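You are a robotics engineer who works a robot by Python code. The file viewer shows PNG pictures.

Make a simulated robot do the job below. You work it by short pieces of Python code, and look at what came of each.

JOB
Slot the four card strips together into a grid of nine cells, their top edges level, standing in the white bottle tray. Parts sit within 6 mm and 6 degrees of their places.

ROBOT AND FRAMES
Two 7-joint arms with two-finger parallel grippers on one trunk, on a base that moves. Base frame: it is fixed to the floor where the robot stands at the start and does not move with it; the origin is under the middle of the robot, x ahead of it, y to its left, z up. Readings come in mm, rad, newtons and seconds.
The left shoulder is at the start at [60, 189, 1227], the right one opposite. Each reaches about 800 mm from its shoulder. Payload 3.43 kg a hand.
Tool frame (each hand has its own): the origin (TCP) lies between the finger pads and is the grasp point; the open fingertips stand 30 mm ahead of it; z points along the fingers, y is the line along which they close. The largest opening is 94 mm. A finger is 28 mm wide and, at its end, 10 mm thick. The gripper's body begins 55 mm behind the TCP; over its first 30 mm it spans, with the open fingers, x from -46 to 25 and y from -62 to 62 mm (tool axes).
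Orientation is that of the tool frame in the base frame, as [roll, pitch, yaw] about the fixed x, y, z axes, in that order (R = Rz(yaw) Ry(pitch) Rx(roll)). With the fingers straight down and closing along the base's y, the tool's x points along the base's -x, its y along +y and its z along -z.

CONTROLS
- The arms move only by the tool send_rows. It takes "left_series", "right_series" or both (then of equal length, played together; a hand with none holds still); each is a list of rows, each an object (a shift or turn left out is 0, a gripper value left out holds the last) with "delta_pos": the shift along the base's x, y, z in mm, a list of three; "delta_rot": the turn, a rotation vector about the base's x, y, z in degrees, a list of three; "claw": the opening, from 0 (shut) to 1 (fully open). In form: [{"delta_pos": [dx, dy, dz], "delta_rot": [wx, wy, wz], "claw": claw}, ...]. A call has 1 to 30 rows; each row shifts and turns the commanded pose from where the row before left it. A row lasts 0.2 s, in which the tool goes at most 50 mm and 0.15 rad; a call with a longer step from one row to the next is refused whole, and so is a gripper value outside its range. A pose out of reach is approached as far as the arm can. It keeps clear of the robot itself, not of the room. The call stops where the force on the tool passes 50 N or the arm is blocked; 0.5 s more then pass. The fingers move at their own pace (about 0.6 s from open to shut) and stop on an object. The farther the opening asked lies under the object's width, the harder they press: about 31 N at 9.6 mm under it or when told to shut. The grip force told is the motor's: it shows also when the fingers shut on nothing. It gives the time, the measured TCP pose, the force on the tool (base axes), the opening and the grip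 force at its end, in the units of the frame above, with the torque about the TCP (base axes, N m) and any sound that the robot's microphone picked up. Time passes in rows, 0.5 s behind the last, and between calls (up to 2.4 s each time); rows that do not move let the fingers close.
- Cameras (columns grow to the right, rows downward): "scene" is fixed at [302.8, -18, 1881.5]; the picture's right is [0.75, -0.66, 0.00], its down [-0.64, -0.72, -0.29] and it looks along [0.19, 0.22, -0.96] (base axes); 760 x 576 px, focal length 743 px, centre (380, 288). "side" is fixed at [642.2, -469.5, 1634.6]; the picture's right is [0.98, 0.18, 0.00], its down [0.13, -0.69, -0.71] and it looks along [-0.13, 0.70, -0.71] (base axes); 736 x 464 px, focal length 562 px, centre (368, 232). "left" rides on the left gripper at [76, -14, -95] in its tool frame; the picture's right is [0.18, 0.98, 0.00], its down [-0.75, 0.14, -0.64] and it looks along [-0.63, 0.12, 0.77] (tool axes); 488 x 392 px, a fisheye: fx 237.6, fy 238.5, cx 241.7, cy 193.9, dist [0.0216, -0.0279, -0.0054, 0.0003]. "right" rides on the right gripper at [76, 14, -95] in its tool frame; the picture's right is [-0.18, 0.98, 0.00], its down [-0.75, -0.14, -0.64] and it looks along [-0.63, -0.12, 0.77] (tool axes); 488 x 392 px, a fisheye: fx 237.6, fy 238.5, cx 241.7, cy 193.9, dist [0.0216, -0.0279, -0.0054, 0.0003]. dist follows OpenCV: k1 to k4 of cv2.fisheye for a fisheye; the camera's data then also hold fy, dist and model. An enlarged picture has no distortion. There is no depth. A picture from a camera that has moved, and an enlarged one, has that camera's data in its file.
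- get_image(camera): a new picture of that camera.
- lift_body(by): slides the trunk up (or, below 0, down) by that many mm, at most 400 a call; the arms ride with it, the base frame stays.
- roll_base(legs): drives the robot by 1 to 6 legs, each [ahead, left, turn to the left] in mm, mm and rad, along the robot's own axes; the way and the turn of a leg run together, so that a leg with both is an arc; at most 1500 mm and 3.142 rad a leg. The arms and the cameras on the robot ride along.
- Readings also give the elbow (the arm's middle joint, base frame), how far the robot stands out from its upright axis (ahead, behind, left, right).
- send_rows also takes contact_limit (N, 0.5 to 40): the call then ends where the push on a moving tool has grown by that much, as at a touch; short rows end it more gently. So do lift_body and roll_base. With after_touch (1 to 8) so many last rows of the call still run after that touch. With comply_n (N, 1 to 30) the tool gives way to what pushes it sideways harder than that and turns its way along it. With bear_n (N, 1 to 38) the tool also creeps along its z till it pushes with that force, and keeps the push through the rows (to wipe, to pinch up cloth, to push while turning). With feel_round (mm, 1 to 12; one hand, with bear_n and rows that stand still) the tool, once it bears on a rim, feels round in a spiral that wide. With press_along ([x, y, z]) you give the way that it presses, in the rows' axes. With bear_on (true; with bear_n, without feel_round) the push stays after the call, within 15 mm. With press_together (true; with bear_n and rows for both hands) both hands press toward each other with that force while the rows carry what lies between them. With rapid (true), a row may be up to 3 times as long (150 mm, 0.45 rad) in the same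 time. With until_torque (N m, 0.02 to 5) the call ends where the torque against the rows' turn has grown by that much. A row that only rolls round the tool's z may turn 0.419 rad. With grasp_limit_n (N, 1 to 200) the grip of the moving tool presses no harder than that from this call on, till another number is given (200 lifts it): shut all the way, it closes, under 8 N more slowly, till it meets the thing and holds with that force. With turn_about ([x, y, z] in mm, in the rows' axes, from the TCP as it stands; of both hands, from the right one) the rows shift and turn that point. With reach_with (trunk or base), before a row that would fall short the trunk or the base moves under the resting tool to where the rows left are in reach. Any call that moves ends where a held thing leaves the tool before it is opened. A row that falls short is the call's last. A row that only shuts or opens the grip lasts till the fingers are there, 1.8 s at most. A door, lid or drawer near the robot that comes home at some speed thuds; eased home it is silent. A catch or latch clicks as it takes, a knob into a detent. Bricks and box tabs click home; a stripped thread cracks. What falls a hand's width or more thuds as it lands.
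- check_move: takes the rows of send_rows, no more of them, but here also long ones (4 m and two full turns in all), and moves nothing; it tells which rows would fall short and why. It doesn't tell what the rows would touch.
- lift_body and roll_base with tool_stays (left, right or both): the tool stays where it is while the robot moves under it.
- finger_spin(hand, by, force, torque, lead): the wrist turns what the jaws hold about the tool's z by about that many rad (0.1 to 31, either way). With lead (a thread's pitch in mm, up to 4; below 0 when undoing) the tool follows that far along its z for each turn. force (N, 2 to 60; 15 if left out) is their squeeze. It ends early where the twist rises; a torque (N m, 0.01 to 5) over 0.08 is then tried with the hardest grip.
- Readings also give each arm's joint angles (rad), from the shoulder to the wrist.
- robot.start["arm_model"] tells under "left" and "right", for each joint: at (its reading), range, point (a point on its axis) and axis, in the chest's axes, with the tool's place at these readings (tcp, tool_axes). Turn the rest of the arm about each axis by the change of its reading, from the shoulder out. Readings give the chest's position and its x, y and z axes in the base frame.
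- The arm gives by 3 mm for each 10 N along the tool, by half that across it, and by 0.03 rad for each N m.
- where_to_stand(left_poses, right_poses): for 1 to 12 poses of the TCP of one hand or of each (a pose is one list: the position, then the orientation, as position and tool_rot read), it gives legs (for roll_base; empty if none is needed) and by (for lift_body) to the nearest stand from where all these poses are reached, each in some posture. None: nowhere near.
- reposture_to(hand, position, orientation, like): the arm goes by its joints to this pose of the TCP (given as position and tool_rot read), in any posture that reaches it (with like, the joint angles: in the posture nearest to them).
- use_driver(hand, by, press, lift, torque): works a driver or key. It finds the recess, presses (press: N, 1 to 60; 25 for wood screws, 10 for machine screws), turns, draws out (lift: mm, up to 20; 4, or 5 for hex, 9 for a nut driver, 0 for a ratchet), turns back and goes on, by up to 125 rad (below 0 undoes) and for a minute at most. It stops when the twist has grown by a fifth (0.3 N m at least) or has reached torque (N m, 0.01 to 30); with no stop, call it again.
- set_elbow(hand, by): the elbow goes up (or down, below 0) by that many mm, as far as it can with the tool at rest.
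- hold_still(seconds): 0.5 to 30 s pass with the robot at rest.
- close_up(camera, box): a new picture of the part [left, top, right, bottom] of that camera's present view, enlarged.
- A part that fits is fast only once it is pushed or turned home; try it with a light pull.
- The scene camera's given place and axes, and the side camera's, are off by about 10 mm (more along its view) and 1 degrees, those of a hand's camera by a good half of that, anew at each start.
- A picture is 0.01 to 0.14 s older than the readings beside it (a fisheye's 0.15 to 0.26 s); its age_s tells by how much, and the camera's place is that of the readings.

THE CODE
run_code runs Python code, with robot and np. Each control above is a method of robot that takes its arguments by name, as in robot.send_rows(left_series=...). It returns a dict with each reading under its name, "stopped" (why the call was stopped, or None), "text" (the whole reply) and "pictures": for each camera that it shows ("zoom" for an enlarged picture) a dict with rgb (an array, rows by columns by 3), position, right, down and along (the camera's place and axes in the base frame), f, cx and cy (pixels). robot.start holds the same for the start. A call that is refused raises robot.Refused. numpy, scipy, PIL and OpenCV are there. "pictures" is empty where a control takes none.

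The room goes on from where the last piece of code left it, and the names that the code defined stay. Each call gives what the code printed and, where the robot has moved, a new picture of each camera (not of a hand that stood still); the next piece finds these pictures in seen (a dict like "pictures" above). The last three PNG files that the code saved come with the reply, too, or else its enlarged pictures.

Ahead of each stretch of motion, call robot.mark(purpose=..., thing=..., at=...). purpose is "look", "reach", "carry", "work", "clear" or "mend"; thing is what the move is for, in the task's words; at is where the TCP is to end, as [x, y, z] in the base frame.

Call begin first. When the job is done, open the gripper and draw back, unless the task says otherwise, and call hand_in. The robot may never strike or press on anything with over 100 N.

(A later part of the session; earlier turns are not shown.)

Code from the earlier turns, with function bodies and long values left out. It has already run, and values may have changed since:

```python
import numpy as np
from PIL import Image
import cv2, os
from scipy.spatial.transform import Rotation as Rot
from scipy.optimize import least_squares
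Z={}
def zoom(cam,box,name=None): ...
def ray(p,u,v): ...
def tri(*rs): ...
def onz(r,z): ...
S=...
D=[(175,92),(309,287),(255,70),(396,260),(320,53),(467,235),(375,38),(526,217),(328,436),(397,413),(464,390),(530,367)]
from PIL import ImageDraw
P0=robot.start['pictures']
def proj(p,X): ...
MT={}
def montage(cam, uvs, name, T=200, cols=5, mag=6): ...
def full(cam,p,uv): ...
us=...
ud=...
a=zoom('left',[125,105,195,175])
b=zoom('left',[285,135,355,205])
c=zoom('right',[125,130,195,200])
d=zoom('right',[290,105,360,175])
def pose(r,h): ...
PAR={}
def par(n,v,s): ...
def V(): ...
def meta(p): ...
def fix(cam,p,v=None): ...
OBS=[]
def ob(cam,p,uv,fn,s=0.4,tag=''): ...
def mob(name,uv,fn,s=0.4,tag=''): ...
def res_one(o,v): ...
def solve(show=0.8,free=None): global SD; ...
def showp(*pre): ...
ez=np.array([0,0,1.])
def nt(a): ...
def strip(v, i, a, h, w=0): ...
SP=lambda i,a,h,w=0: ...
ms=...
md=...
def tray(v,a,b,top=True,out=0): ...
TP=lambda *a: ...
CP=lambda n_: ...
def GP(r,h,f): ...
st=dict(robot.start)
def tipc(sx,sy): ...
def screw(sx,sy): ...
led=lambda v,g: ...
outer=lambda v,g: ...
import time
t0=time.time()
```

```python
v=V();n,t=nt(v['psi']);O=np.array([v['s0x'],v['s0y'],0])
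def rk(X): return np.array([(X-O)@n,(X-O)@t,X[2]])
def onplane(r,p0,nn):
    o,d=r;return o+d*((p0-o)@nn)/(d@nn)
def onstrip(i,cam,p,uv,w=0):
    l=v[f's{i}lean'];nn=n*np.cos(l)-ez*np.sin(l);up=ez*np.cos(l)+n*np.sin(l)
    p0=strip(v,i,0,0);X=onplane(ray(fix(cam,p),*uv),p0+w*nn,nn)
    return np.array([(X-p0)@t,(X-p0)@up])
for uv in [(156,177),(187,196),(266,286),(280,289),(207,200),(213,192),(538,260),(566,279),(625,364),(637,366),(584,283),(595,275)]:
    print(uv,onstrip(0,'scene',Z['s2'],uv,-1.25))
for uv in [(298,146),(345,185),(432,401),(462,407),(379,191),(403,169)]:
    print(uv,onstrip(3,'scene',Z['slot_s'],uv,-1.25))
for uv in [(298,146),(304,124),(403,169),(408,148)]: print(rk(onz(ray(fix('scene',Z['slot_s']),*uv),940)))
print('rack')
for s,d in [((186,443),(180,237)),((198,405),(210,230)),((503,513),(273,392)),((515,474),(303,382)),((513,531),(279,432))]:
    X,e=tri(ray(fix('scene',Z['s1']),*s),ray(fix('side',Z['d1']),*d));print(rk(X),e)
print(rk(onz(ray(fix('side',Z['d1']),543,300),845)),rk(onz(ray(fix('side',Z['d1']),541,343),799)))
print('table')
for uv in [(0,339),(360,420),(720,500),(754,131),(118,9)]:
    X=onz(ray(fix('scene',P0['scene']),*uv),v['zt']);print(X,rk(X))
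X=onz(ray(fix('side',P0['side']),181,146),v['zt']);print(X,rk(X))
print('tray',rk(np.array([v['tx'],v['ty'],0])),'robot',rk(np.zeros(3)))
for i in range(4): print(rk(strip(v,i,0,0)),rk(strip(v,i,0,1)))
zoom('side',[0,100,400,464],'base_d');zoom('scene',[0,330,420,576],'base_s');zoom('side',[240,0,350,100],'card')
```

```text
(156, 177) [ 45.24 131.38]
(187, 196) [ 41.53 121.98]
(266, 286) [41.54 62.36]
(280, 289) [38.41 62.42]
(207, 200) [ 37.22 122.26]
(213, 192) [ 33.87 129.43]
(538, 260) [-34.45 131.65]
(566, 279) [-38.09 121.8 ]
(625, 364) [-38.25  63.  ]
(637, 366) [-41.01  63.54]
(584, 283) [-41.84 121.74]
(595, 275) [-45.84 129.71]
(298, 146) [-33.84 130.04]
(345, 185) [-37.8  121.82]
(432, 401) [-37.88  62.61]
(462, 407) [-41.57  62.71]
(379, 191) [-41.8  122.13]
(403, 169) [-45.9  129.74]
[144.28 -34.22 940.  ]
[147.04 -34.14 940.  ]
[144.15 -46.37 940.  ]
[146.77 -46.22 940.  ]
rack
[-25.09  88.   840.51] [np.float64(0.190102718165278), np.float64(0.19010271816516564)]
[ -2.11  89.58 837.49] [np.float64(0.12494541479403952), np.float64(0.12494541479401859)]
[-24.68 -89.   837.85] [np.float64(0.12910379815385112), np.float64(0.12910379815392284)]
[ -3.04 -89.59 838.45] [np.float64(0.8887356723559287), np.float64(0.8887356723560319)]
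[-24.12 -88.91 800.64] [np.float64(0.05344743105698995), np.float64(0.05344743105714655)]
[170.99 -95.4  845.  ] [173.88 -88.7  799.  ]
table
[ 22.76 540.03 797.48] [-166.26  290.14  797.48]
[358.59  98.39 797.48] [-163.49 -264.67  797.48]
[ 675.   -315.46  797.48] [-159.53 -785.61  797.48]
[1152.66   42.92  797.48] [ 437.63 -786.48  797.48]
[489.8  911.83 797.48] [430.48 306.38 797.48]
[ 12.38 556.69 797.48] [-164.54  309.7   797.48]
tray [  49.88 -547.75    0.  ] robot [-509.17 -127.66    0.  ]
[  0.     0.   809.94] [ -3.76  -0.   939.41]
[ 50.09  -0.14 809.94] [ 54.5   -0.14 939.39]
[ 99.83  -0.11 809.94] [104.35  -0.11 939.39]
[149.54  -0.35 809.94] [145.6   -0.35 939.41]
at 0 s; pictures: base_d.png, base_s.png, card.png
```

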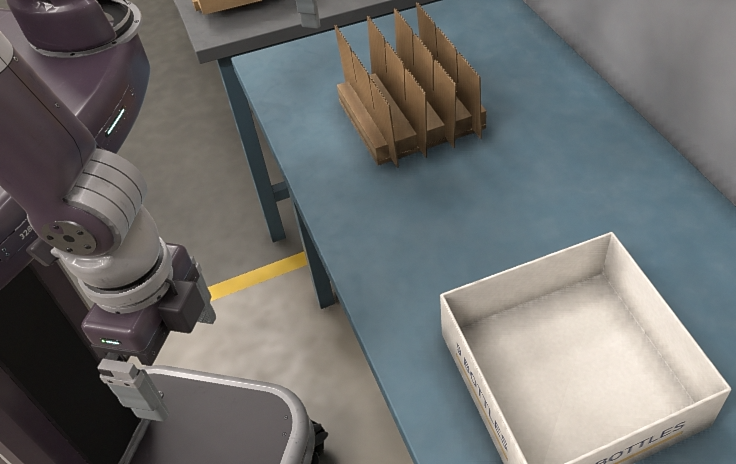

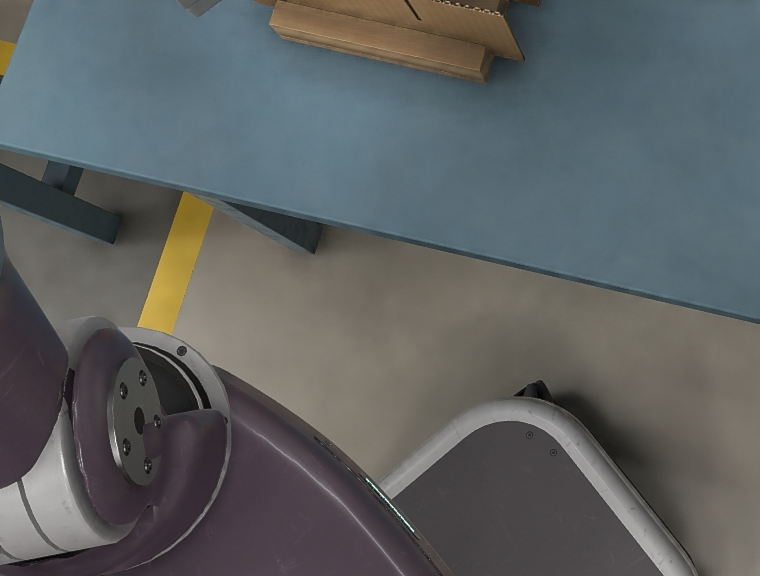

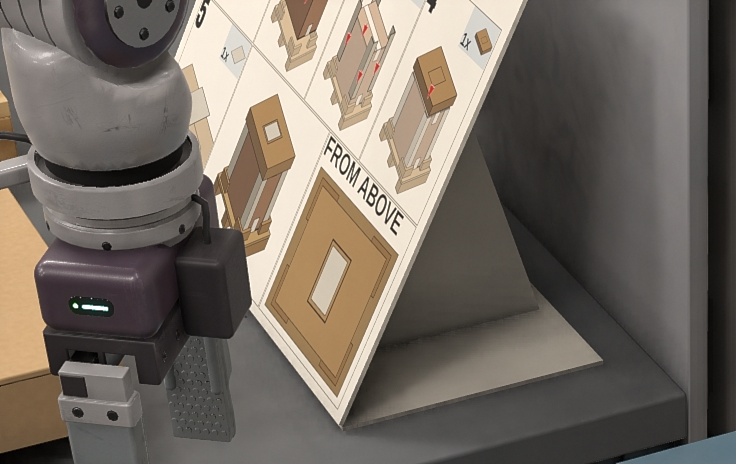

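```python
from scipy.spatial.transform import Slerp
N_,T_=n.copy(),t.copy();O_=O.copy()
def W(a,b,z): return O_+a*N_+b*T_+z*ez
def rk(X): return np.array([(X-O_)@N_,(X-O_)@T_,X[2]])
B_=np.array([N_,T_,ez]).T
def ori(x,z):
    z=np.array(z,float);z/=np.linalg.norm(z);x=np.array(x,float);x=x-z*(x@z);x/=np.linalg.norm(x)
    return np.array([x,np.cross(z,x),z]).T
def rv(Rm): return Rot.from_matrix(Rm).as_rotvec()
def Rv(a): return Rot.from_rotvec(a).as_matrix()
def torows(p,Rm,seq):
    rows=[]
    for s in seq:
        r={'delta_pos':[float(a) for a in s[0]-p],'delta_rot':[float(a) for a in np.degrees(rv(s[1]@Rm.T))]}
        if len(s)>2 and s[2] is not None: r['claw']=float(s[2])
        rows.append(r);p,Rm=s[0],s[1]
    return rows
stand=W(-400,-280,0);print(stand,v['psi'])
def virt(seq): return [(B_.T@(p-stand),B_.T@Rm) for p,Rm in seq]
tl=np.radians(15)
RLd=ori(T_,-ez);RLh=ori(-ez,-T_);RLt=ori(T_,-ez*np.cos(tl)-T_*np.sin(tl))
RRu=ori(-N_,-ez);RRh=ori(-ez,T_);RRt=ori(-T_,-ez*np.cos(tl)+T_*np.sin(tl))
Lq=[(W(50,0,990),RLd),(W(50,0,938),RLd),(W(50,0,990),RLd),(W(50,-217,1090),RLh),(W(50,-217,1090),RLh),(W(50,-160,1090),RLh),(W(100,85,990),RLt),(W(100,85,938),RLt),(W(100,85,1090),RLt),(W(-80,85,1090),RLt),(W(-80,85,938),RLt),(W(-80,85,938),RLt),(W(-80,85,938),RLt),(W(-80,85,938),RLt),(W(-80,85,938),RLt),(W(-80,85,1050),RLt),(W(10,-463,1050),RLt),(W(10,-463,930),RLt),(W(10,-463,1000),RLt),(W(150,0,990),RLd),(W(150,0,938),RLd)]
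h0=(W(50,-400,1090),RRh);h1=(W(50,-343,1090),RRh);u0=(W(-40,-280,1090),RRu)
Rq=[h0,h0,h0,h0,h1,h1,u0,u0,u0,u0,u0,(W(-40,-40,1080),RRu),(W(-40,-40,967),RRu),(W(0,-85,1010),RRt),(W(0,-85,938),RRt),(W(0,-85,1050),RRt),(W(90,-633,1050),RRt),(W(90,-633,930),RRt),(W(90,-633,1000),RRt),h0,h0]
print(robot.check_move(left_series=torows(*pose(robot.start,'left'),virt(Lq)),right_series=torows(*pose(robot.start,'right'),virt(Rq))))
# floor points: base outline and bench legs
for nm,cam,p,uv,z in [('leg R','right',P0['right'],(237,120),0),('leg other','right',P0['right'],(186,133),0),('leg L','side',P0['side'],(257,340),0),('leg L2','side',P0['side'],(218,288),0),('caster','side',P0['side'],(247,458),0)]:
    X=onz(ray(fix(cam,p),*uv),z);print(nm,X,rk(X))
```

```text
[178.83 -56.07   0.  ] 0.6451414744073671
{'stopped': None, 'text': 'left hand would fall short: row 4, 5, 6, 7, 9, 10 (row 4: joint 6 at its end (1 is at the shoulder); short by 130.0 mm and 0.855 rad; another posture of the arm reaches the last pose; with reach_with the robot looks for a place from which the rows are in reach)\nright hand would fall short: row 1, 2, 3, 4, 5, 6, 7, 12, 20, 21 (row 1: joint 6 at its end (1 is at the shoulder); short by 67.0 mm and 0.89 rad; another posture of the arm reaches the last pose; with reach_with the robot looks for a place from which the rows are in reach)', 'left hand would fall short': 'row 4, 5, 6, 7, 9, 10 (row 4: joint 6 at its end (1 is at the shoulder); short by 130.0 mm and 0.855 rad; another posture of the arm reaches the last pose; with reach_with the robot looks for a place from which the rows are in reach)', 'right hand would fall short': 'row 1, 2, 3, 4, 5, 6, 7, 12, 20, 21 (row 1: joint 6 at its end (1 is at the shoulder); short by 67.0 mm and 0.89 rad; another posture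 of the arm reaches the last pose; with reach_with the robot looks for a place from which the rows are in reach)', 'pictures': {}}
leg R [ 683.45 -252.61    0.  ] [-114.99 -740.47    0.  ]
leg other [ 700.06 -527.27    0.  ] [-266.87 -969.91    0.  ]
leg L [ 91.35 548.54   0.  ] [-106.34  255.7     0.  ]
leg L2 [-120.7  742.5    0. ] [-159.15  538.18    0.  ]
caster [187.72 153.84   0.  ] [-266.68 -117.63    0.  ]
at 0 s; pictures: scene, side
```

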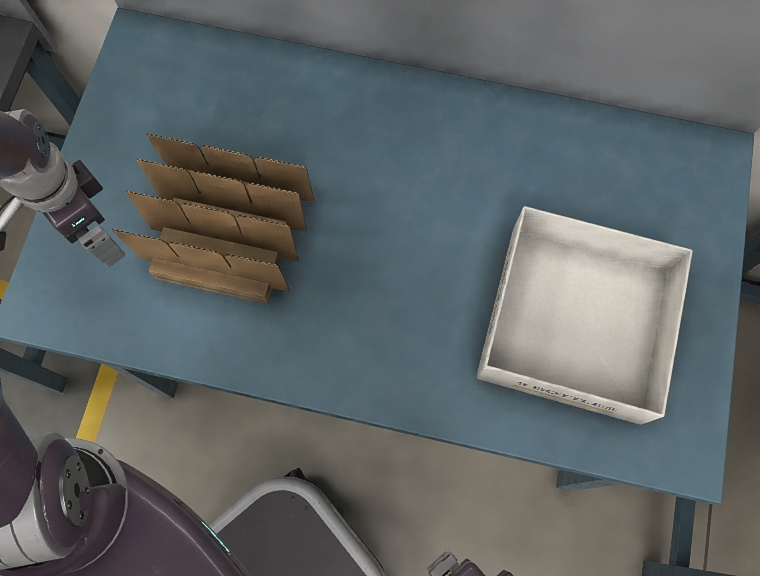

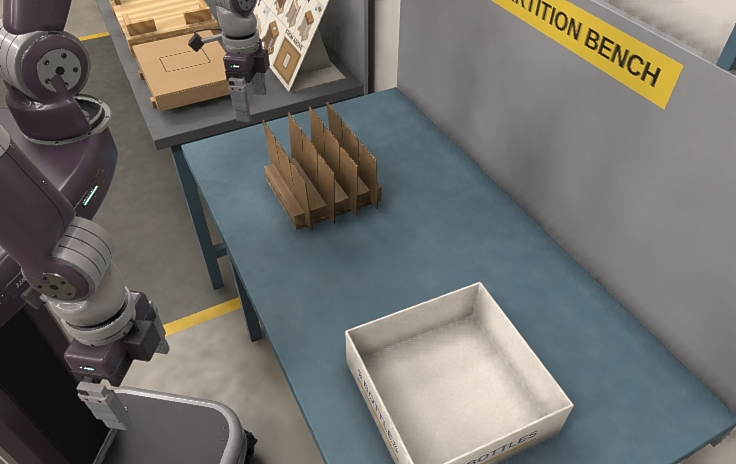

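```python
AM=robot.start['arm_model']
def fk(h,q,pts=False):
    m=AM[h];Rm=np.eye(3);tt=np.zeros(3);P=[]
    for a,q0,pt,ax in zip(q,m['at'],m['point'],m['axis']):
        pt=np.array(pt);ax=np.array(ax)/np.linalg.norm(ax);P.append(Rm@pt+tt)
        Rj=cv2.Rodrigues(ax*(a-q0))[0];tt=tt+Rm@(pt-Rj@pt);Rm=Rm@Rj
    p=Rm@np.array(m['tcp'])+tt;Rt=Rm@np.array(m['tool_axes']).T
    return (p,Rt,P) if pts else (p,Rt)
def ik(h,p,Rm,q0,w=0.02):
    rg=np.array(AM[h]['range']);q0=np.clip(q0,rg[:,0]+.031,rg[:,1]-.031)
    def f(q):
        a,b=fk(h,q);return np.r_[(a-p)/100,rv(b@Rm.T)*2,w*(q-q0)]
    r=least_squares(f,q0,bounds=(rg[:,0]+.03,rg[:,1]-.03));return r.x,np.linalg.norm(r.fun[:6])*100
stand=W(-360,-245,0);CZ=1226+150
def ch(p,Rm): return B_.T@(p-stand)-CZ*ez,B_.T@Rm
def unch(p,Rm): return B_@(p+CZ*ez)+stand,B_@Rm
def virt(seq): return [(B_.T@(s[0]-stand)-(CZ-1226)*ez,B_.T@s[1]) for s in seq]
for nm,h,ps,q0 in [('Lpick','left',(W(100,0,990),RLd),[0,.6,.5,1.2,0,.7,-1.5]),('Lpick3','left',(W(150,0,938),RLd),[0,.6,.5,1.2,0,.7,-1.5]),
  ('Lhand','left',(W(60,-182,1100),RLh),[0,.6,.5,1.2,1.5,-1.5,0]),('Lhand','left',(W(60,-182,1100),RLh),[0,.6,.5,1.2,-1.5,-1.5,0]),
  ('Rhand','right',(W(60,-308,1100),RRh),[0,.6,.5,1.2,1.5,-1.5,0]),('Rhand','right',(W(60,-308,1100),RRh),[0,.6,.5,1.2,-1.5,-1.5,0]),
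  ('Rins','right',(W(10,-40,1080),RRu),[-1,.6,.5,1.2,0,.7,1]),('Rins','right',(W(10,-40,967),RRu),[-1,.6,.5,1.2,0,.7,1]),('RL1','right',(W(50,-90,938),ori(-T_,-ez)),[-1,.6,.5,1.2,0,.7,-.5]),
  ('LL2','left',(W(-30,95,938),RLd),[.5,.6,.5,1.2,0,.7,-2]),('LL2t','left',(W(10,-453,1030),RLd),[-1,.6,.5,1.2,0,.7,-.5]),('RL1t','right',(W(90,-640,930),ori(-T_,-ez)),[.5,.6,.5,1.2,0,.7,-2])]:
    print(nm,*ik(h,*ch(*ps),np.array(q0,float)))
```

```text
Lpick [ 0.14  0.89  0.72  1.19  0.    0.35 -1.71] 0.020420357698189798
Lpick3 [ 0.13  1.23  0.53  0.91  0.    0.48 -1.7 ] 0.02064494653855909
Lhand [ 0.22  1.18  0.67  1.13 -1.79 -1.61  0.16] 0.07308470578855372
Lhand [ 0.22  1.19  0.65  1.14 -1.79 -1.61  0.16] 0.020016352415951406
Rhand [ 0.21  1.18  0.67  1.13 -1.78 -1.6   0.16] 0.07316421089583809
Rhand [ 0.21  1.18  0.65  1.14 -1.78 -1.6   0.16] 0.01975215241587415
Rins [-0.9   0.96  0.44  0.98 -0.    0.75  0.9 ] 0.018777201240222762
Rins [-0.9   1.32  0.37  0.78 -0.    0.67  0.9 ] 0.038478274533844156
RL1 [-0.78  1.39  0.37  0.76 -0.    0.63 -0.79] 0.042097606699080414
LL2 [ 0.51  0.85  0.94  1.31  0.01  0.03 -2.09] 0.06251284944807288
LL2t [-0.9   1.11  0.43  0.91  0.    0.7  -0.67] 0.02502490327088756
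RL1t [ 0.48  1.21  0.56  0.94 -0.    0.43 -2.05] 0.014446409361664456
at 0 s; pictures: none, as the robot has not moved
```

```python
def slerp(A,Bm,s): return Rv(s*rv(Bm@A.T))@A
def mix(a,b,s): return (a[0]+(b[0]-a[0])*s,slerp(a[1],b[1],s))
def dense(wps,blend=0.5,k=24):
    # polyline of poses with rounded corners
    if np.isscalar(blend): blend=[blend]*len(wps)
    out=[wps[0]]
    for i in range(1,len(wps)-1):
        b=blend[i-1];b=(b,b) if np.isscalar(b) else b
        a=mix(wps[i],wps[i-1],b[0]);c=mix(wps[i],wps[i+1],b[1]);s0=out[-1]
        out+=[mix(s0,a,s) for s in np.linspace(0,1,k)[1:]]
        out+=[mix(mix(a,wps[i],s),mix(wps[i],c,s),s) for s in np.linspace(0,1,k)[1:]]
    s0=out[-1];out+=[mix(s0,wps[-1],s) for s in np.linspace(0,1,k)[1:]]
    return out
def plen(dn,vp=38,vr=.135):
    return np.r_[0,np.cumsum([max(np.linalg.norm(b[0]-a[0])/vp,np.linalg.norm(rv(b[1]@a[1].T))/vr)+1e-9 for a,b in zip(dn,dn[1:])])]
def prof(nr,ramp=3):
    w=np.array([min(1,(i+1)/(ramp+1),(nr-i)/(ramp+1)) for i in range(nr)]);return w
def need(dn,**k):
    Lh=plen(dn,**k)[-1];nr=1
    while prof(nr).sum()<Lh: nr+=1
    return nr
def sample(dn,nr,**k):
    Lc=plen(dn,**k);w=prof(nr);out=[]
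    for s in np.cumsum(w)/w.sum()*Lc[-1]:
        i=min(np.searchsorted(Lc,s),len(Lc)-1);out.append(mix(dn[i-1],dn[i],min(1,(s-Lc[i-1])/(Lc[i]-Lc[i-1]))))
    return out
def pitch(Rm,deg,az=0):
    a=np.radians(az);return Rv(-np.radians(deg)*(T_*np.cos(a)-N_*np.sin(a)))@Rm
HL=(W(60,-182,1100),RLh);HR=(W(60,-308,1100),RRh);HR0=(W(60,-360,1100),RRh)
for pd in (0,20,35,50,65,80):
    dl=dense([(W(100,0,938),RLd),(W(100,-10,1090),RLd),(W(120,-90,1110),pitch(RLd,pd)),HL])
    dr=dense([(W(-48,-403,1171),RRu),(W(40,-430,1130),pitch(ori(-T_-N_*.7,-ez),pd)),HR0])
    r=robot.check_move(left_series=torows(*pose(robot.start,'left'),virt([(W(100,0,990),RLd),(W(100,0,938),RLd)]+sample(dl,24))),right_series=torows(*pose(robot.start,'right'),virt([dr[0]]*2+sample(dr,24))))
    print(pd,need(dl),need(dr),r['text'])
```

```text
0 20 22 left hand would fall short: row 19, 20, 21, 22, 23, 24, 25, 26 (row 19: joint 6 at its end (1 is at the shoulder); short by 6.0 mm and 0.087 rad; another posture of the arm reaches the last pose; with reach_with the robot looks for a place from which the rows are in reach)
right hand would fall short: row 20, 21, 22, 23, 24, 25, 26 (row 20: joint 6 at its end (1 is at the shoulder); short by 7.0 mm and 0.157 rad; another posture of the arm reaches the last pose; with reach_with the robot looks for a place from which the rows are in reach)
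20 20 22 left hand would fall short: row 19, 20, 21, 22, 23, 24, 25, 26 (row 19: joint 6, 7 at its end (1 is at the shoulder); short by 3.0 mm and 0.07 rad; another posture of the arm reaches the last pose; with reach_with the robot looks for a place from which the rows are in reach)
35 22 22 left hand would fall short: row 19, 20, 21, 22, 23, 24, 25, 26 (row 19: joint 6, 7 at its end (1 is at the shoulder); short by 3.0 mm and 0.07 rad; another posture of the arm reaches the last pose; with reach_with the robot looks for a place from which the rows are in reach)
right hand would fall short: row 11, 12, 13, 14, 15, 16, 17, 18, 19, 20, 21, 22, 23, 24, 25, 26 (row 11: joint 2, 5 at its end (1 is at the shoulder); short by 5.0 mm and 0.07 rad; another posture of the arm reaches the last pose; with reach_with the robot looks for a place from which the rows are in reach)
50 23 23 left hand would fall short: row 11, 12, 13, 14, 15, 16, 17, 18, 19, 20, 21, 22, 23, 24, 25, 26 (row 11: joint 3 at its end (1 is at the shoulder); short by 6.0 mm and 0.052 rad; another posture of the arm reaches the last pose; with reach_with the robot looks for a place from which the rows are in reach)
right hand would fall short: row 12, 13, 14, 15, 16, 17, 18, 19, 20, 21, 22, 23, 24, 25, 26 (row 12: joint 2, 5 at its end (1 is at the shoulder); short by 9.0 mm and 0.157 rad; another posture of the arm reaches the last pose; with reach_with the robot looks for a place from which the rows are in reach)
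65 25 24 left hand would fall short: row 10, 11, 12, 13, 14, 15, 16, 17, 18, 19, 20, 21, 22, 23, 24, 25, 26 (row 10: joint 3 at its end (1 is at the shoulder); short by 4.0 mm and 0.052 rad; another posture of the arm reaches the last pose; with reach_with the robot looks for a place from which the rows are in reach)
right hand would fall short: row 12, 13, 14, 15, 16, 17, 18, 19, 20, 21, 22, 23, 24, 25, 26 (row 12: joint 2, 5 at its end (1 is at the shoulder); short by 7.0 mm and 0.105 rad; another posture of the arm reaches the last pose; with reach_with the robot looks for a place from which the rows are in reach)
80 27 26 left hand would fall short: row 10, 11, 12, 13, 14, 15, 16, 17, 18, 19, 20, 21, 22, 23, 24, 25, 26 (row 10: joint 3 at its end (1 is at the shoulder); short by 9.0 mm and 0.14 rad; another posture of the arm reaches the last pose; with reach_with the robot looks for a place from which the rows are in reach)
right hand would fall short: row 12, 13, 14, 15, 16, 17, 18, 19, 20, 21, 22, 23, 24, 25, 26 (row 12: joint 2, 3, 5, 6 at its end (1 is at the shoulder); short by 2.0 mm and 0.07 rad; another posture of the arm reaches the last pose; with reach_with the robot looks for a place from which the rows are in reach)
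at 0 s; pictures: scene, side
```

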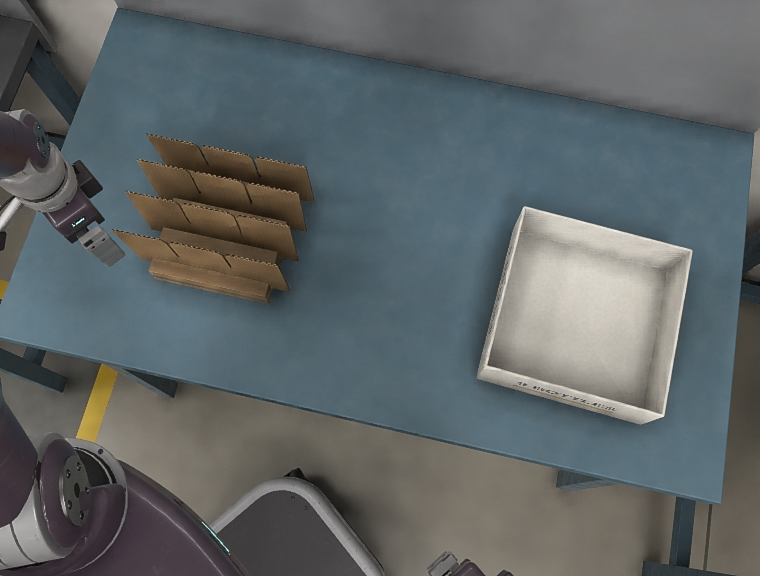

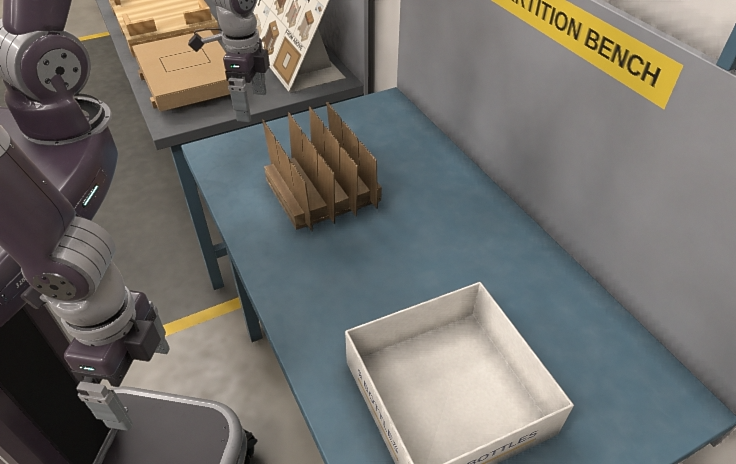

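```python
def jpath(h,a,b,qa,qb,q6c=-.25,k=60):
    # pose path from a (wrist bend +) to b (wrist bend -), forearm roll starts after the bend has crossed
    qa=ik(h,*ch(*a),np.array(qa,float))[0];qb=ik(h,*ch(*b),np.array(qb,float))[0]
    sc=(qa[5]-q6c)/(qa[5]-qb[5]);out=[]
    for s in np.linspace(0,1,k):
        q=qa+(qb-qa)*s;u=max(0,(s-sc)/(1-sc));q5=qa[4]+(qb[4]-qa[4])*u
        q[4]=q5;out.append(unch(*fk(h,q)))
    ea=(a[0]-out[0][0],rv(a[1]@out[0][1].T));eb=(b[0]-out[-1][0],rv(b[1]@out[-1][1].T))
    return [(p+ea[0]*(1-s)+eb[0]*s,Rv(ea[1]*(1-s)+eb[1]*s)@Rot.from_matrix(Rm).as_matrix()) for (p,Rm),s in zip(out,np.linspace(0,1,k))]
QH=[.22,1.18,.67,1.13,-1.79,-1.61,.16]
for q6c in (0.1,-.1,-.25,-.4):
    dl=jpath('left',(W(100,0,1050),RLd),HL,[.14,.8,.6,1.2,0,.5,-1.7],QH,q6c)
    dr=jpath('right',(W(-48,-403,1171),RRu),HR0,AM['right']['at'],QH,q6c)
    r=robot.check_move(left_series=torows(*pose(robot.start,'left'),virt([(W(100,0,990),RLd),(W(100,0,938),RLd),dl[0]]+sample(dl,20))),right_series=torows(*pose(robot.start,'right'),virt([dr[0]]*3+sample(dr,20))))
    print(q6c,need(dl),need(dr),r['text'])
for p,Rm in dl[::6]: print(rk(p),B_.T@Rm[:,2],B_.T@Rm[:,0])
```

```text
0.1 22 21 every row is in reach
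-0.1 23 22 right hand would fall short: row 17, 18, 19, 20, 21, 22, 23 (row 17: joint 6 at its end (1 is at the shoulder); short by 16.0 mm and 0.122 rad; another posture of the arm reaches the last pose; with reach_with the robot looks for a place from which the rows are in reach)
-0.25 24 23 right hand would fall short: row 17, 18, 19, 20, 21, 22, 23 (row 17: joint 3, 6 at its end (1 is at the shoulder); short by 16.0 mm and 0.122 rad; another posture of the arm reaches the last pose; with reach_with the robot looks for a place from which the rows are in reach)
-0.4 25 24 right hand would fall short: row 10 (row 10: joint 3 at its end (1 is at the shoulder); short by 29.0 mm and 0.14 rad; another posture of the arm reaches the last pose; with reach_with the robot looks for a place from which the rows are in reach)
[ 100.    0. 1050.] [ 0.  0. -1.] [0. 1. 0.]
[ 135.34    8.62 1037.63] [ 0.18  0.03 -0.98] [-0.2   0.98 -0.01]
[ 168.74   17.5  1031.75] [ 0.35  0.06 -0.94] [-0.37  0.92 -0.08]
[ 199.04   26.4  1032.04] [ 0.51  0.09 -0.86] [-0.5   0.84 -0.21]
[ 225.42   33.55 1038.02] [ 0.65  0.11 -0.75] [-0.56  0.74 -0.38]
[ 247.27    5.2  1047.28] [ 0.78 -0.04 -0.63] [-0.36  0.79 -0.5 ]
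[ 251.    -41.01 1056.77] [ 0.82 -0.28 -0.5 ] [-0.13  0.76 -0.64]
[ 230.51  -94.43 1065.86] [ 0.74 -0.55 -0.38] [ 0.07  0.63 -0.77]
[ 185.33 -142.55 1075.49] [ 0.55 -0.79 -0.26] [ 0.18  0.42 -0.89]
[ 120.95 -174.02 1087.34] [ 0.27 -0.96 -0.12] [ 0.14  0.17 -0.98]
at 0 s; pictures: scene, side
```

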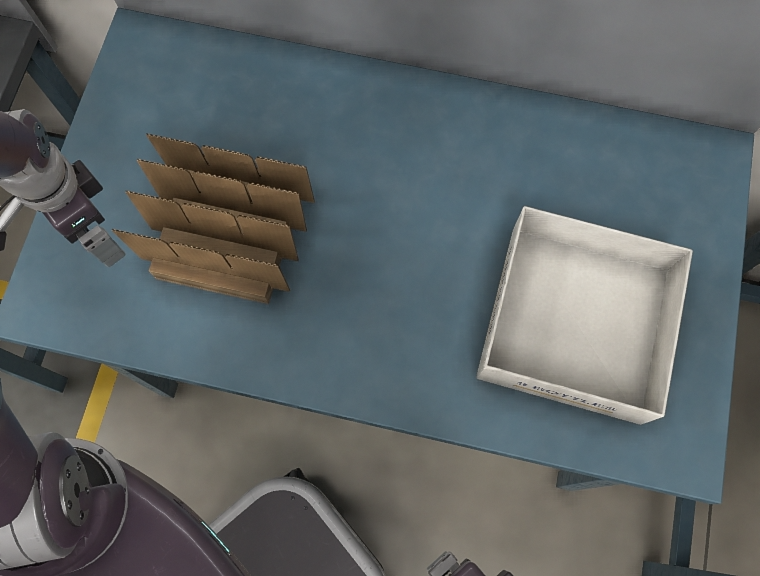

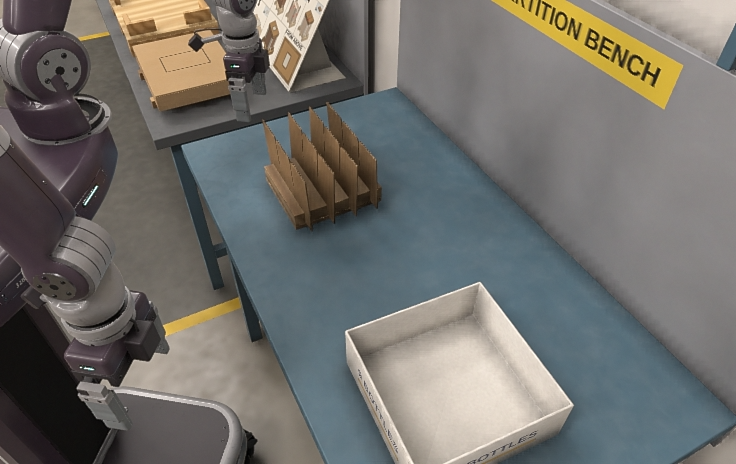

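```python
def show(r):
    global LAST;LAST=r
    print('stopped:',r['stopped'],'t',r['time'])
    for h in ('left','right'):
        if h+'_position' in r:
            p,Rm=pose(r,h)
            print(h,rk(p),'x',np.round(B_.T@Rm[:,0],3).tolist(),'z',np.round(B_.T@Rm[:,2],3).tolist(),'F',B_.T@np.array(r[h+'_force']),'M',B_.T@np.array(r[h+'_moment']),'gap',r[h+'_finger_gap'],r[h+'_finger_force'],'q',r[h+'_joint angles'])
    print('chest',rk(np.array(r['chest position'])),r['robot x, y, heading'],[l for l in r['text'].split('\n') if not l.startswith(('left_','right_','chest','time','robot x','stands','trunk travel'))])
robot.mark(purpose='reach',thing='card strips in the rack',at=W(100,0,938).tolist())
r=robot.lift_body(by=150);show(r)
th=v['psi'];Vm=np.array([[np.sin(th),np.cos(th)-1],[1-np.cos(th),np.sin(th)]])/th
al=np.linalg.solve(Vm,stand[:2]-np.array([0.5,1.5]));print(al)
r=robot.roll_base(legs=[[float(al[0]),float(al[1]),float(th)]]);show(r)
```

```text
stopped: None t 2.4
left [ -17.27  128.17 1150.4 ] x [-0.799, 0.602, 0.003] z [-0.004, -0.0, -1.0] F [ 0.44 -0.08  1.1 ] M [-0.01 -0.03  0.  ] gap 94.4 0.1 q [1.051, 0.45, 0.464, 1.806, 0.0, 0.422, -1.051]
right [-354.45 -440.6  1171.7 ] x [-0.799, 0.602, 0.003] z [-0.003, 0.001, -1.0] F [ 0.26 -0.32 -0.7 ] M [-0.   -0.04  0.  ] gap 93.8 0.0 q [-0.115, 0.031, 0.733, 2.079, -0.003, 0.298, 0.119]
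chest [-507.05 -127.51 1376.1 ] [0.8, 1.9, -0.001] []
[180.85 -66.41]
stopped: None t 5.2
left [-122.31  254.52 1149.5 ] x [-1.0, -0.008, 0.002] z [-0.002, -0.002, -1.0] F [-0.68  0.26  0.1 ] M [ 0.    0.   -0.01] gap 94.4 0.2 q [1.051, 0.449, 0.464, 1.808, 0.0, 0.421, -1.049]
right [ -44.62 -402.93 1171.2 ] x [-1.0, -0.006, 0.001] z [-0.001, -0.002, -1.0] F [-0.32 -0.76  0.1 ] M [0.03 0.02 0.01] gap 93.8 0.0 q [-0.115, 0.031, 0.733, 2.079, -0.003, 0.298, 0.119]
chest [-357.07 -245.51 1376.3 ] [190.0, -5.0, 0.651] []
at 5 s; pictures: scene, right, left, side
```

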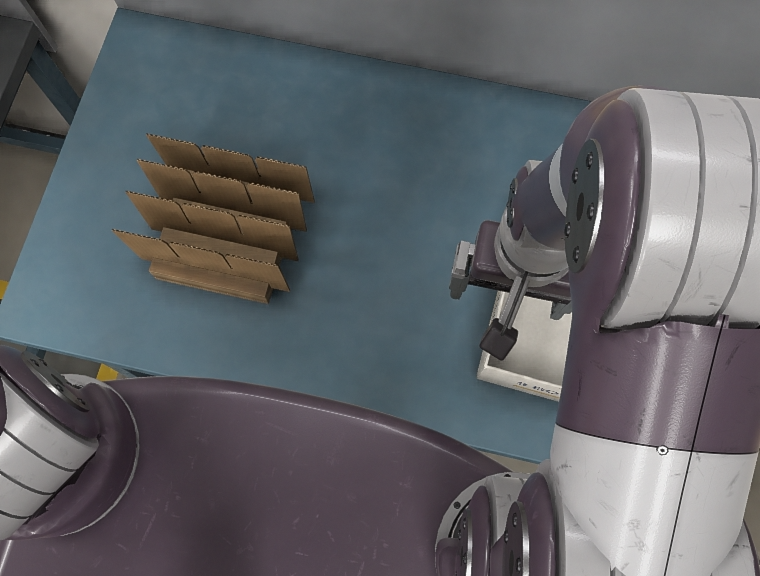

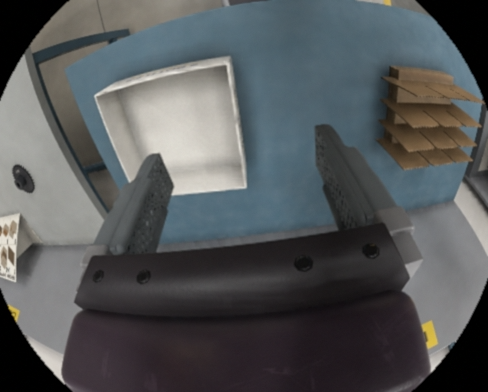

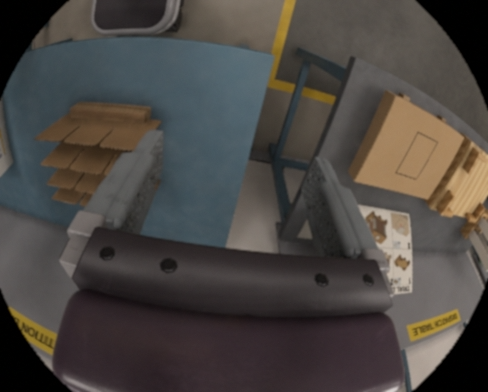

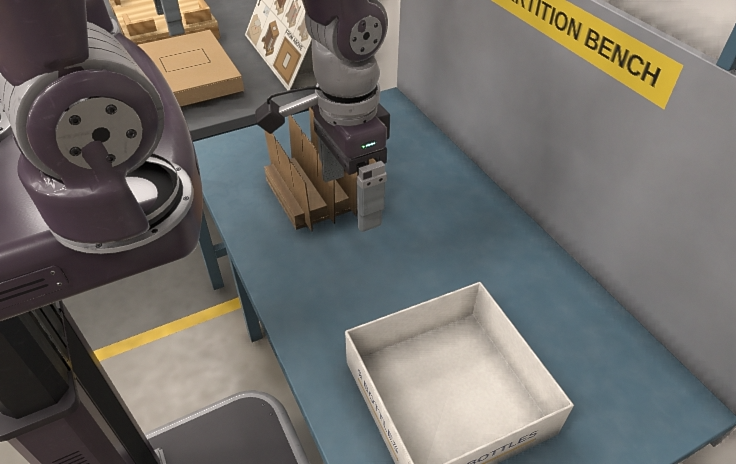

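```python
def grab(cam,Xs,name,T=200,cols=5,mag=6,marks=True,up=1):
    # tiles centred on the predicted places of 3D points; ticks at the tile borders mark the prediction
    P=robot.get_image(camera=cam)['pictures'][cam];H,Wd=P['rgb'].shape[:2]
    rows=(len(Xs)+cols-1)//cols;im=Image.new('RGB',(T*min(cols,len(Xs)),T*rows));tiles=[]
    for i,X in enumerate(Xs):
        u,vv=proj(fix(cam,P),X);w,h=Wd/mag,H/mag
        if cam in('left','right'): h=w
        l=np.clip(u-w/2,0,Wd-w);tp=np.clip(vv-h/2,0,H-h)
        try: p=zoom(cam,[float(l),float(tp),float(l+w),float(tp+h)])
        except robot.Refused as e: print(i,e);tiles.append(None);continue
        c=proj(fix(cam,p),X)
        M=np.array([[up,0,T/2-up*c[0]+(up-1)/2],[0,up,T/2-up*c[1]+(up-1)/2]])
        tile=Image.fromarray(cv2.warpAffine(p['rgb'],M,(T,T),flags=cv2.INTER_CUBIC))
        dd=ImageDraw.Draw(tile);dd.text((3,3),str(i),fill=(255,255,0))
        if marks:
            m=T//2
            for a in ((m,m-22,m,m-12),(m,m+12,m,m+22),(m-22,m,m-12,m),(m+12,m,m+22,m)): dd.line(a,fill=(0,255,0))
        ox,oy=(i%cols)*T,(i//cols)*T;im.paste(tile,(ox,oy))
        q=meta(p);q['f']=p['f']*up;q.pop('fy',None);q['cx']=(p['cx']-c[0])*up+T/2+ox;q['cy']=(p['cy']-c[1])*up+T/2+oy;tiles.append(q)
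    im.save(name+'.png');MT[name]=(cam,tiles,T,cols,np.array(im))
v=V();r1=LAST
grab('right',[tray(v,a,b) for a,b in((-1,1),(-1,-1),(1,1))]+[strip(v,i,-.5,1) for i in range(4)]+[strip(v,i,.5,1) for i in (1,2,3)],'m_r1')
grab('left',[strip(v,i,-.5,1) for i in range(4)]+[strip(v,0,.5,0),strip(v,0,-.5,0)],'m_l1')
grab('side',[GP(r1,'right',screw(0,-1))(v),GP(r1,'right',led)(v),GP(r1,'right',outer)(v),GP(r1,'right',tipc(1,1))(v),GP(r1,'right',tipc(-1,1))(v)],'m_d1')
```

```text
at 5 s; pictures: m_r1.png, m_l1.png, m_d1.png
```

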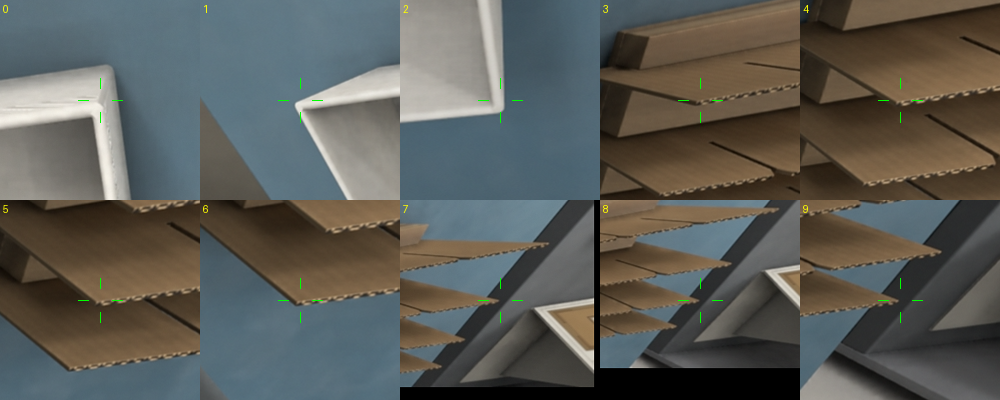

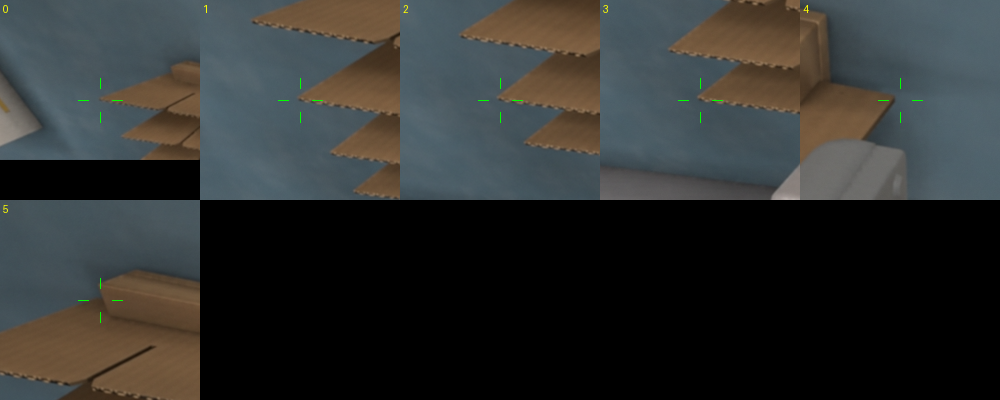

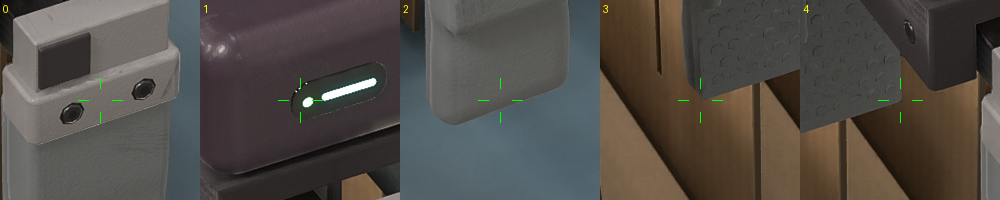

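```python
PID={}
def newpid(r,h,st=.5,sr=.0015):
    k=f'p{len(PID)}_';PID[k]=pose(r,h)[0]
    for i in range(3): par(f'{k}t{i}',0,st);par(f'{k}r{i}',0,sr)
    return k
def pcor(k,v): return np.array([v[f'{k}t{i}'] for i in range(3)]),cv2.Rodrigues(np.array([v[f'{k}r{i}'] for i in range(3)]))[0]
def fix(cam,p,v=None):
    v=v or V();q=dict(p)
    Rc=np.array([p['right'],p['down'],p['along']],float).T
    pos=np.array(p['position'])+Rc@np.array([v[f'{cam}t{i}'] for i in range(3)])
    Rn=Rc@cv2.Rodrigues(np.array([v[f'{cam}r{i}'] for i in range(3)]))[0]
    if p.get('pid'):
        k=p['pid'];dt,dR=pcor(k,v);pos=PID[k]+dt+dR@(pos-PID[k]);Rn=dR@Rn
    q['position']=pos;q['right'],q['down'],q['along']=Rn.T
    return q
def withp(k,fn):
    def g(v):
        dt,dR=pcor(k,v);return PID[k]+dt+dR@(fn(v)-PID[k])
    return g
def setpid(name,k):
    for q in MT[name][1]:
        if q: q['pid']=k
kl0,kr0,kl1,kr1=newpid(st,'left'),newpid(st,'right'),newpid(r1,'left'),newpid(r1,'right')
nled=0
for i,o in enumerate(OBS):
    if o[0]=='left': o[1]['pid']=kl0
    elif o[0]=='right': o[1]['pid']=kr0
    else:
        k=None
        if o[5] in('tipL','outL','scrgl_d','scrgl_s'): k=kl0
        if o[5] in('outR','scrgr_d','scrgr_s'): k=kr0
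        if o[5]=='led': k=kl0 if nled<2 else kr0;nled+=1
        if k: OBS[i]=(o[0],o[1],o[2],withp(k,o[3]),o[4]*.7,o[5])
setpid('m_r1',kr1);setpid('m_l1',kl1)
mob('m_r1',(98,107),TP(-1,1),.8);mob('m_r1',(299,106),TP(-1,-1),.8);mob('m_r1',(499,108),TP(1,1),.8)
for uv,f in [((697,103),SP(0,-.5,1)),((899,104),SP(1,-.5,1)),((99,303),SP(2,-.5,1)),((299,304),SP(3,-.5,1)),((498,301),SP(1,.5,1)),((698,301),SP(2,.5,1)),((897,301),SP(3,.5,1))]: mob('m_r1',uv,f,.8)
for uv,f in [((101,98),SP(0,-.5,1)),((299,99),SP(1,-.5,1)),((498,98),SP(2,-.5,1)),((698,97),SP(3,-.5,1)),((895,99),SP(0,.5,0))]: mob('m_l1',uv,f,.8)
for uv,f,s in [((71.5,113),screw(1,-1),.35),((144,89.5),screw(-1,-1),.35),((307.5,102.5),led,.35),((506,104),outer,.9),((903,100),tipc(-1,1),.6)]: mob('m_d1',uv,withp(kr1,GP(r1,'right',f)),s)
solve();showp('sc','side','left','right','Ls','Hs','z','psi','t','f');v=V()
for k in PID: print(k,pcor(k,v)[0],rv(pcor(k,v)[1])*1000)
for i in range(4): print(rk(strip(v,i,0,0)),rk(strip(v,i,0,1)))
print(rk(tray(v,0,0)))
```

```text
chi2 72.14938867513634 n 176
  res scene m_s18 [ 0.38 -0.71]
  res scene outL [-0.42 -1.06]
  res side outR [ 0.96 -1.23]
  res left m_l10 [-1.91  1.16]
  res left m_l14 [ 1.39 -0.17]
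scenet0=-3.657±1.5; scener0=0.006305±0.0017; scenet1=7.144±1.6; scener1=-0.006553±0.0015; scenet2=-6.807±1.1; scener2=-0.02307±0.001; sidet0=7.067±1; sider0=-0.003617±0.00098; sidet1=5.65±1.1; sider1=0.01055±0.0011; sidet2=15.57±1.3; sider2=0.006506±0.0012; leftt0=1.416±0.63; leftr0=0.0008527±0.0027; leftt1=-2.12±0.79; leftr1=0.005128±0.0022; leftt2=-1.449±0.82; leftr2=-0.009155±0.002; rightt0=1.277±0.54; rightr0=0.006146±0.0031; rightt1=3.496±0.88; rightr1=0.001429±0.0019; rightt2=3.308±0.84; rightr2=0.001378±0.0018; Ls=234.9±0.26; Hs=129.4±0.47; zb=810.2±0.96; zt=798±1.6; psi=0.645±0.002; tx=699.1±0.69; ty=0.7722±0.56; tpsi=0.5923±0.0016; tw=242.2±0.5; tz=889.4±1.2; fw=13.83±0.17; fz=29.96±0.68; scx=7.509±0.11; scy=16.24±0.34; scz=-48.35±0.84; 
p0_ [ 0.17 -0.06 -0.1 ] [ 0.05 -0.56 -0.57]
p1_ [-0.06  0.09  0.06] [-0.55 -0.06  0.48]
p2_ [-0.18  0.17  0.23] [-0.22  0.2   0.76]
p3_ [ 0.13  0.02 -0.25] [0.08 0.72 0.2 ]
[  0.3   -0.07 810.19] [ -3.65  -0.07 939.5 ]
[ 50.37  -0.08 810.19] [ 54.63  -0.08 939.49]
[100.17  -0.08 810.19] [104.48  -0.08 939.49]
[149.89  -0.31 810.19] [145.69  -0.31 939.49]
[  49.86 -547.41  889.39]
at 5 s; pictures: none, as the robot has not moved
```

```python
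stand=np.array([*LAST['chest position'][:2],0]);CZ=LAST['chest position'][2]
def build(left=None,right=None,nr=None,**k):
    # each: dict(w=[poses], claw=(value,start_frac) , blend=)
    dn={}
    for h,s in (('left',left),('right',right)):
        if s: dn[h]=dense([s.get('start') or pose(LAST,h)]+s['w'],s.get('blend',.5))
    nr=nr or max(need(d,**k) for d in dn.values());out={};global SEQ;SEQ={}
    for h,s in (('left',left),('right',right)):
        if not s: continue
        seq=sample(dn[h],nr,**k);SEQ[h]=seq;rows=torows(*dn[h][0],seq)
        if 'claw' in s: rows[min(nr-1,int(s['claw'][1]*nr))]['claw']=s['claw'][0]
        out[h+'_series']=rows
    return out
def go(ser,check=True,**k):
    if check:
        c=robot.check_move(**ser)['text']
        if 'every row is in reach' not in c: print('NOT MOVED:',c);raise RuntimeError('reach')
    r=robot.send_rows(**ser,**k);show(r);return r
ser=build(left=dict(w=[(W(100.2,0,1040),RLd),(W(100.2,0,935),RLd)],claw=(.3,.1),blend=[(.4,.5)]))
for p,Rm in SEQ['left']: print(rk(p),np.degrees(rv(Rm@RLd.T)))
robot.mark(purpose='reach',thing='card strip (first cross strip)',at=W(100.2,0,935).tolist())
r=go(ser)
```

```text
[-117.69  249.25 1147.23] [-0.08  0.14 88.61]
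[-108.47  238.69 1142.69] [-0.08  0.13 84.86]
[ -94.63  222.87 1135.88] [-0.07  0.12 79.23]
[ -76.18  201.76 1126.8 ] [-0.07  0.11 71.73]
[ -57.73  180.66 1117.72] [-0.06  0.1  64.23]
[ -39.29  159.56 1108.64] [-0.05  0.09 56.72]
[ -20.84  138.45 1099.56] [-0.05  0.08 49.22]
[  -2.39  117.35 1090.49] [-0.04  0.06 41.72]
[  16.06   96.25 1081.34] [-0.03  0.05 34.22]
[  34.51   75.14 1071.26] [-0.02  0.04 26.71]
[  52.96   54.04 1059.35] [-0.02  0.03 19.21]
[  71.41   32.94 1044.39] [-0.01  0.02 11.71]
[  89.6    12.12 1022.68] [-0.    0.01  4.31]
[100.1    0.12 990.28] [-0.    0.    0.04]
[100.2    0.   962.64] [ 0.  0. -0.]
[100.2    0.   944.21] [ 0.  0. -0.]
[100.2   0.  935. ] [ 0.  0. -0.]
stopped: None t 9.5
left [ 97.42  -0.32 936.7 ] x [0.001, 1.0, -0.002] z [0.001, -0.002, -1.0] F [ 0.1 -0.7  0.8] M [ 0.01 -0.04  0.04] gap 28.0 0.1 q [0.134, 1.147, 0.492, 1.258, 0.002, 0.244, -1.716]
right [ -45.05 -404.99 1171.5 ] x [-1.0, -0.006, 0.001] z [-0.001, -0.002, -1.0] F [0.6 0.3 0.1] M [ 0.01 -0.02  0.03] gap 93.8 0.0 q [-0.117, 0.028, 0.733, 2.082, -0.003, 0.297, 0.12]
chest [-355.47 -246.72 1376.4 ] [189.9, -5.0, 0.651] ["left joints allow a turn about the tool's z of: [1.222, -4.712]"]
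at 10 s; pictures: scene, left, side
```

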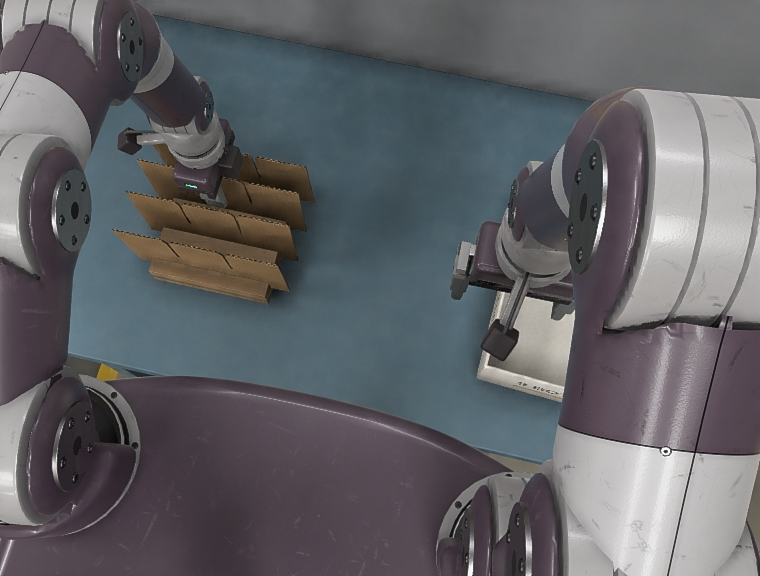

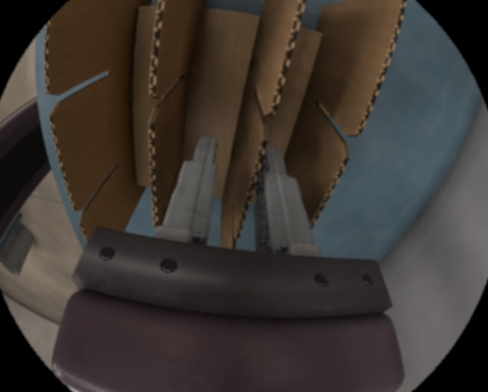

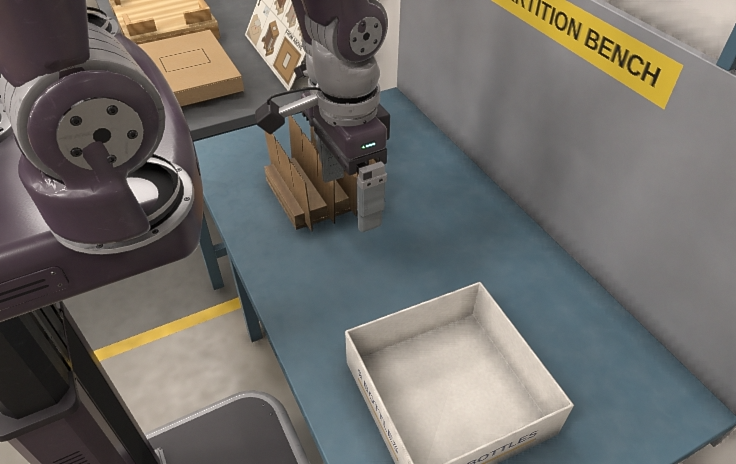

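```python
CT={}
for h in('left','right'):
    p,Rm=pose(robot.start,h);c=P0[h];Rc=np.array([c['right'],c['down'],c['along']]).T
    CT[h]=(Rm.T@(c['position']-p),Rm.T@Rc)
def now(pr=True):
    global LAST;LAST=dict(LAST)
    for h in('left','right'):
        g=robot.get_image(camera=h);c=g['pictures'][h];Rc=np.array([c['right'],c['down'],c['along']]).T
        Rr=Rot.from_matrix(Rc@CT[h][1].T);Rm=Rr.as_matrix();p=c['position']-Rm@CT[h][0]
        LAST[h+'_position']=p;LAST[h+'_tool_rot']=Rr.as_euler('xyz')
        if pr: print('now',h,rk(p),'x',np.round(B_.T@Rm[:,0],3).tolist(),'z',np.round(B_.T@Rm[:,2],3).tolist())
    return LAST
print(robot.get_image(camera='left').keys(),CT)
r2=now()
m1,m2=33.75/235,45.75/235
grab('left',[strip(v,i,a,1) for i in range(4) for a in (m1,m2)]+[strip(v,0,-m1,1),strip(v,0,-m2,1),GP(r2,'left',tipc(1,1))(v),GP(r2,'left',tipc(1,-1))(v)]+[strip(v,i,39.75/235,63/130) for i in (0,1,3)],'m_l2')
```

```text
dict_keys(['stopped', 'text', 'taken', 'pictures']) {'left': (array([ 75.58, -13.39, -95.57]), array([[ 0.18, -0.75, -0.63],
       [ 0.98,  0.14,  0.12],
       [ 0.  , -0.64,  0.77]])), 'right': (array([ 77.8 ,  14.71, -93.57]), array([[-0.18, -0.75, -0.63],
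       [ 0.98, -0.14, -0.12],
       [ 0.  , -0.64,  0.77]]))}
now left [ 98.01  -1.02 934.85] x [-0.001, 1.0, -0.0] z [0.0, -0.0, -1.0]
now right [ -42.74 -404.35 1172.13] x [-1.0, -0.007, 0.003] z [-0.003, -0.002, -1.0]
at 10 s; pictures: m_l2.png
```

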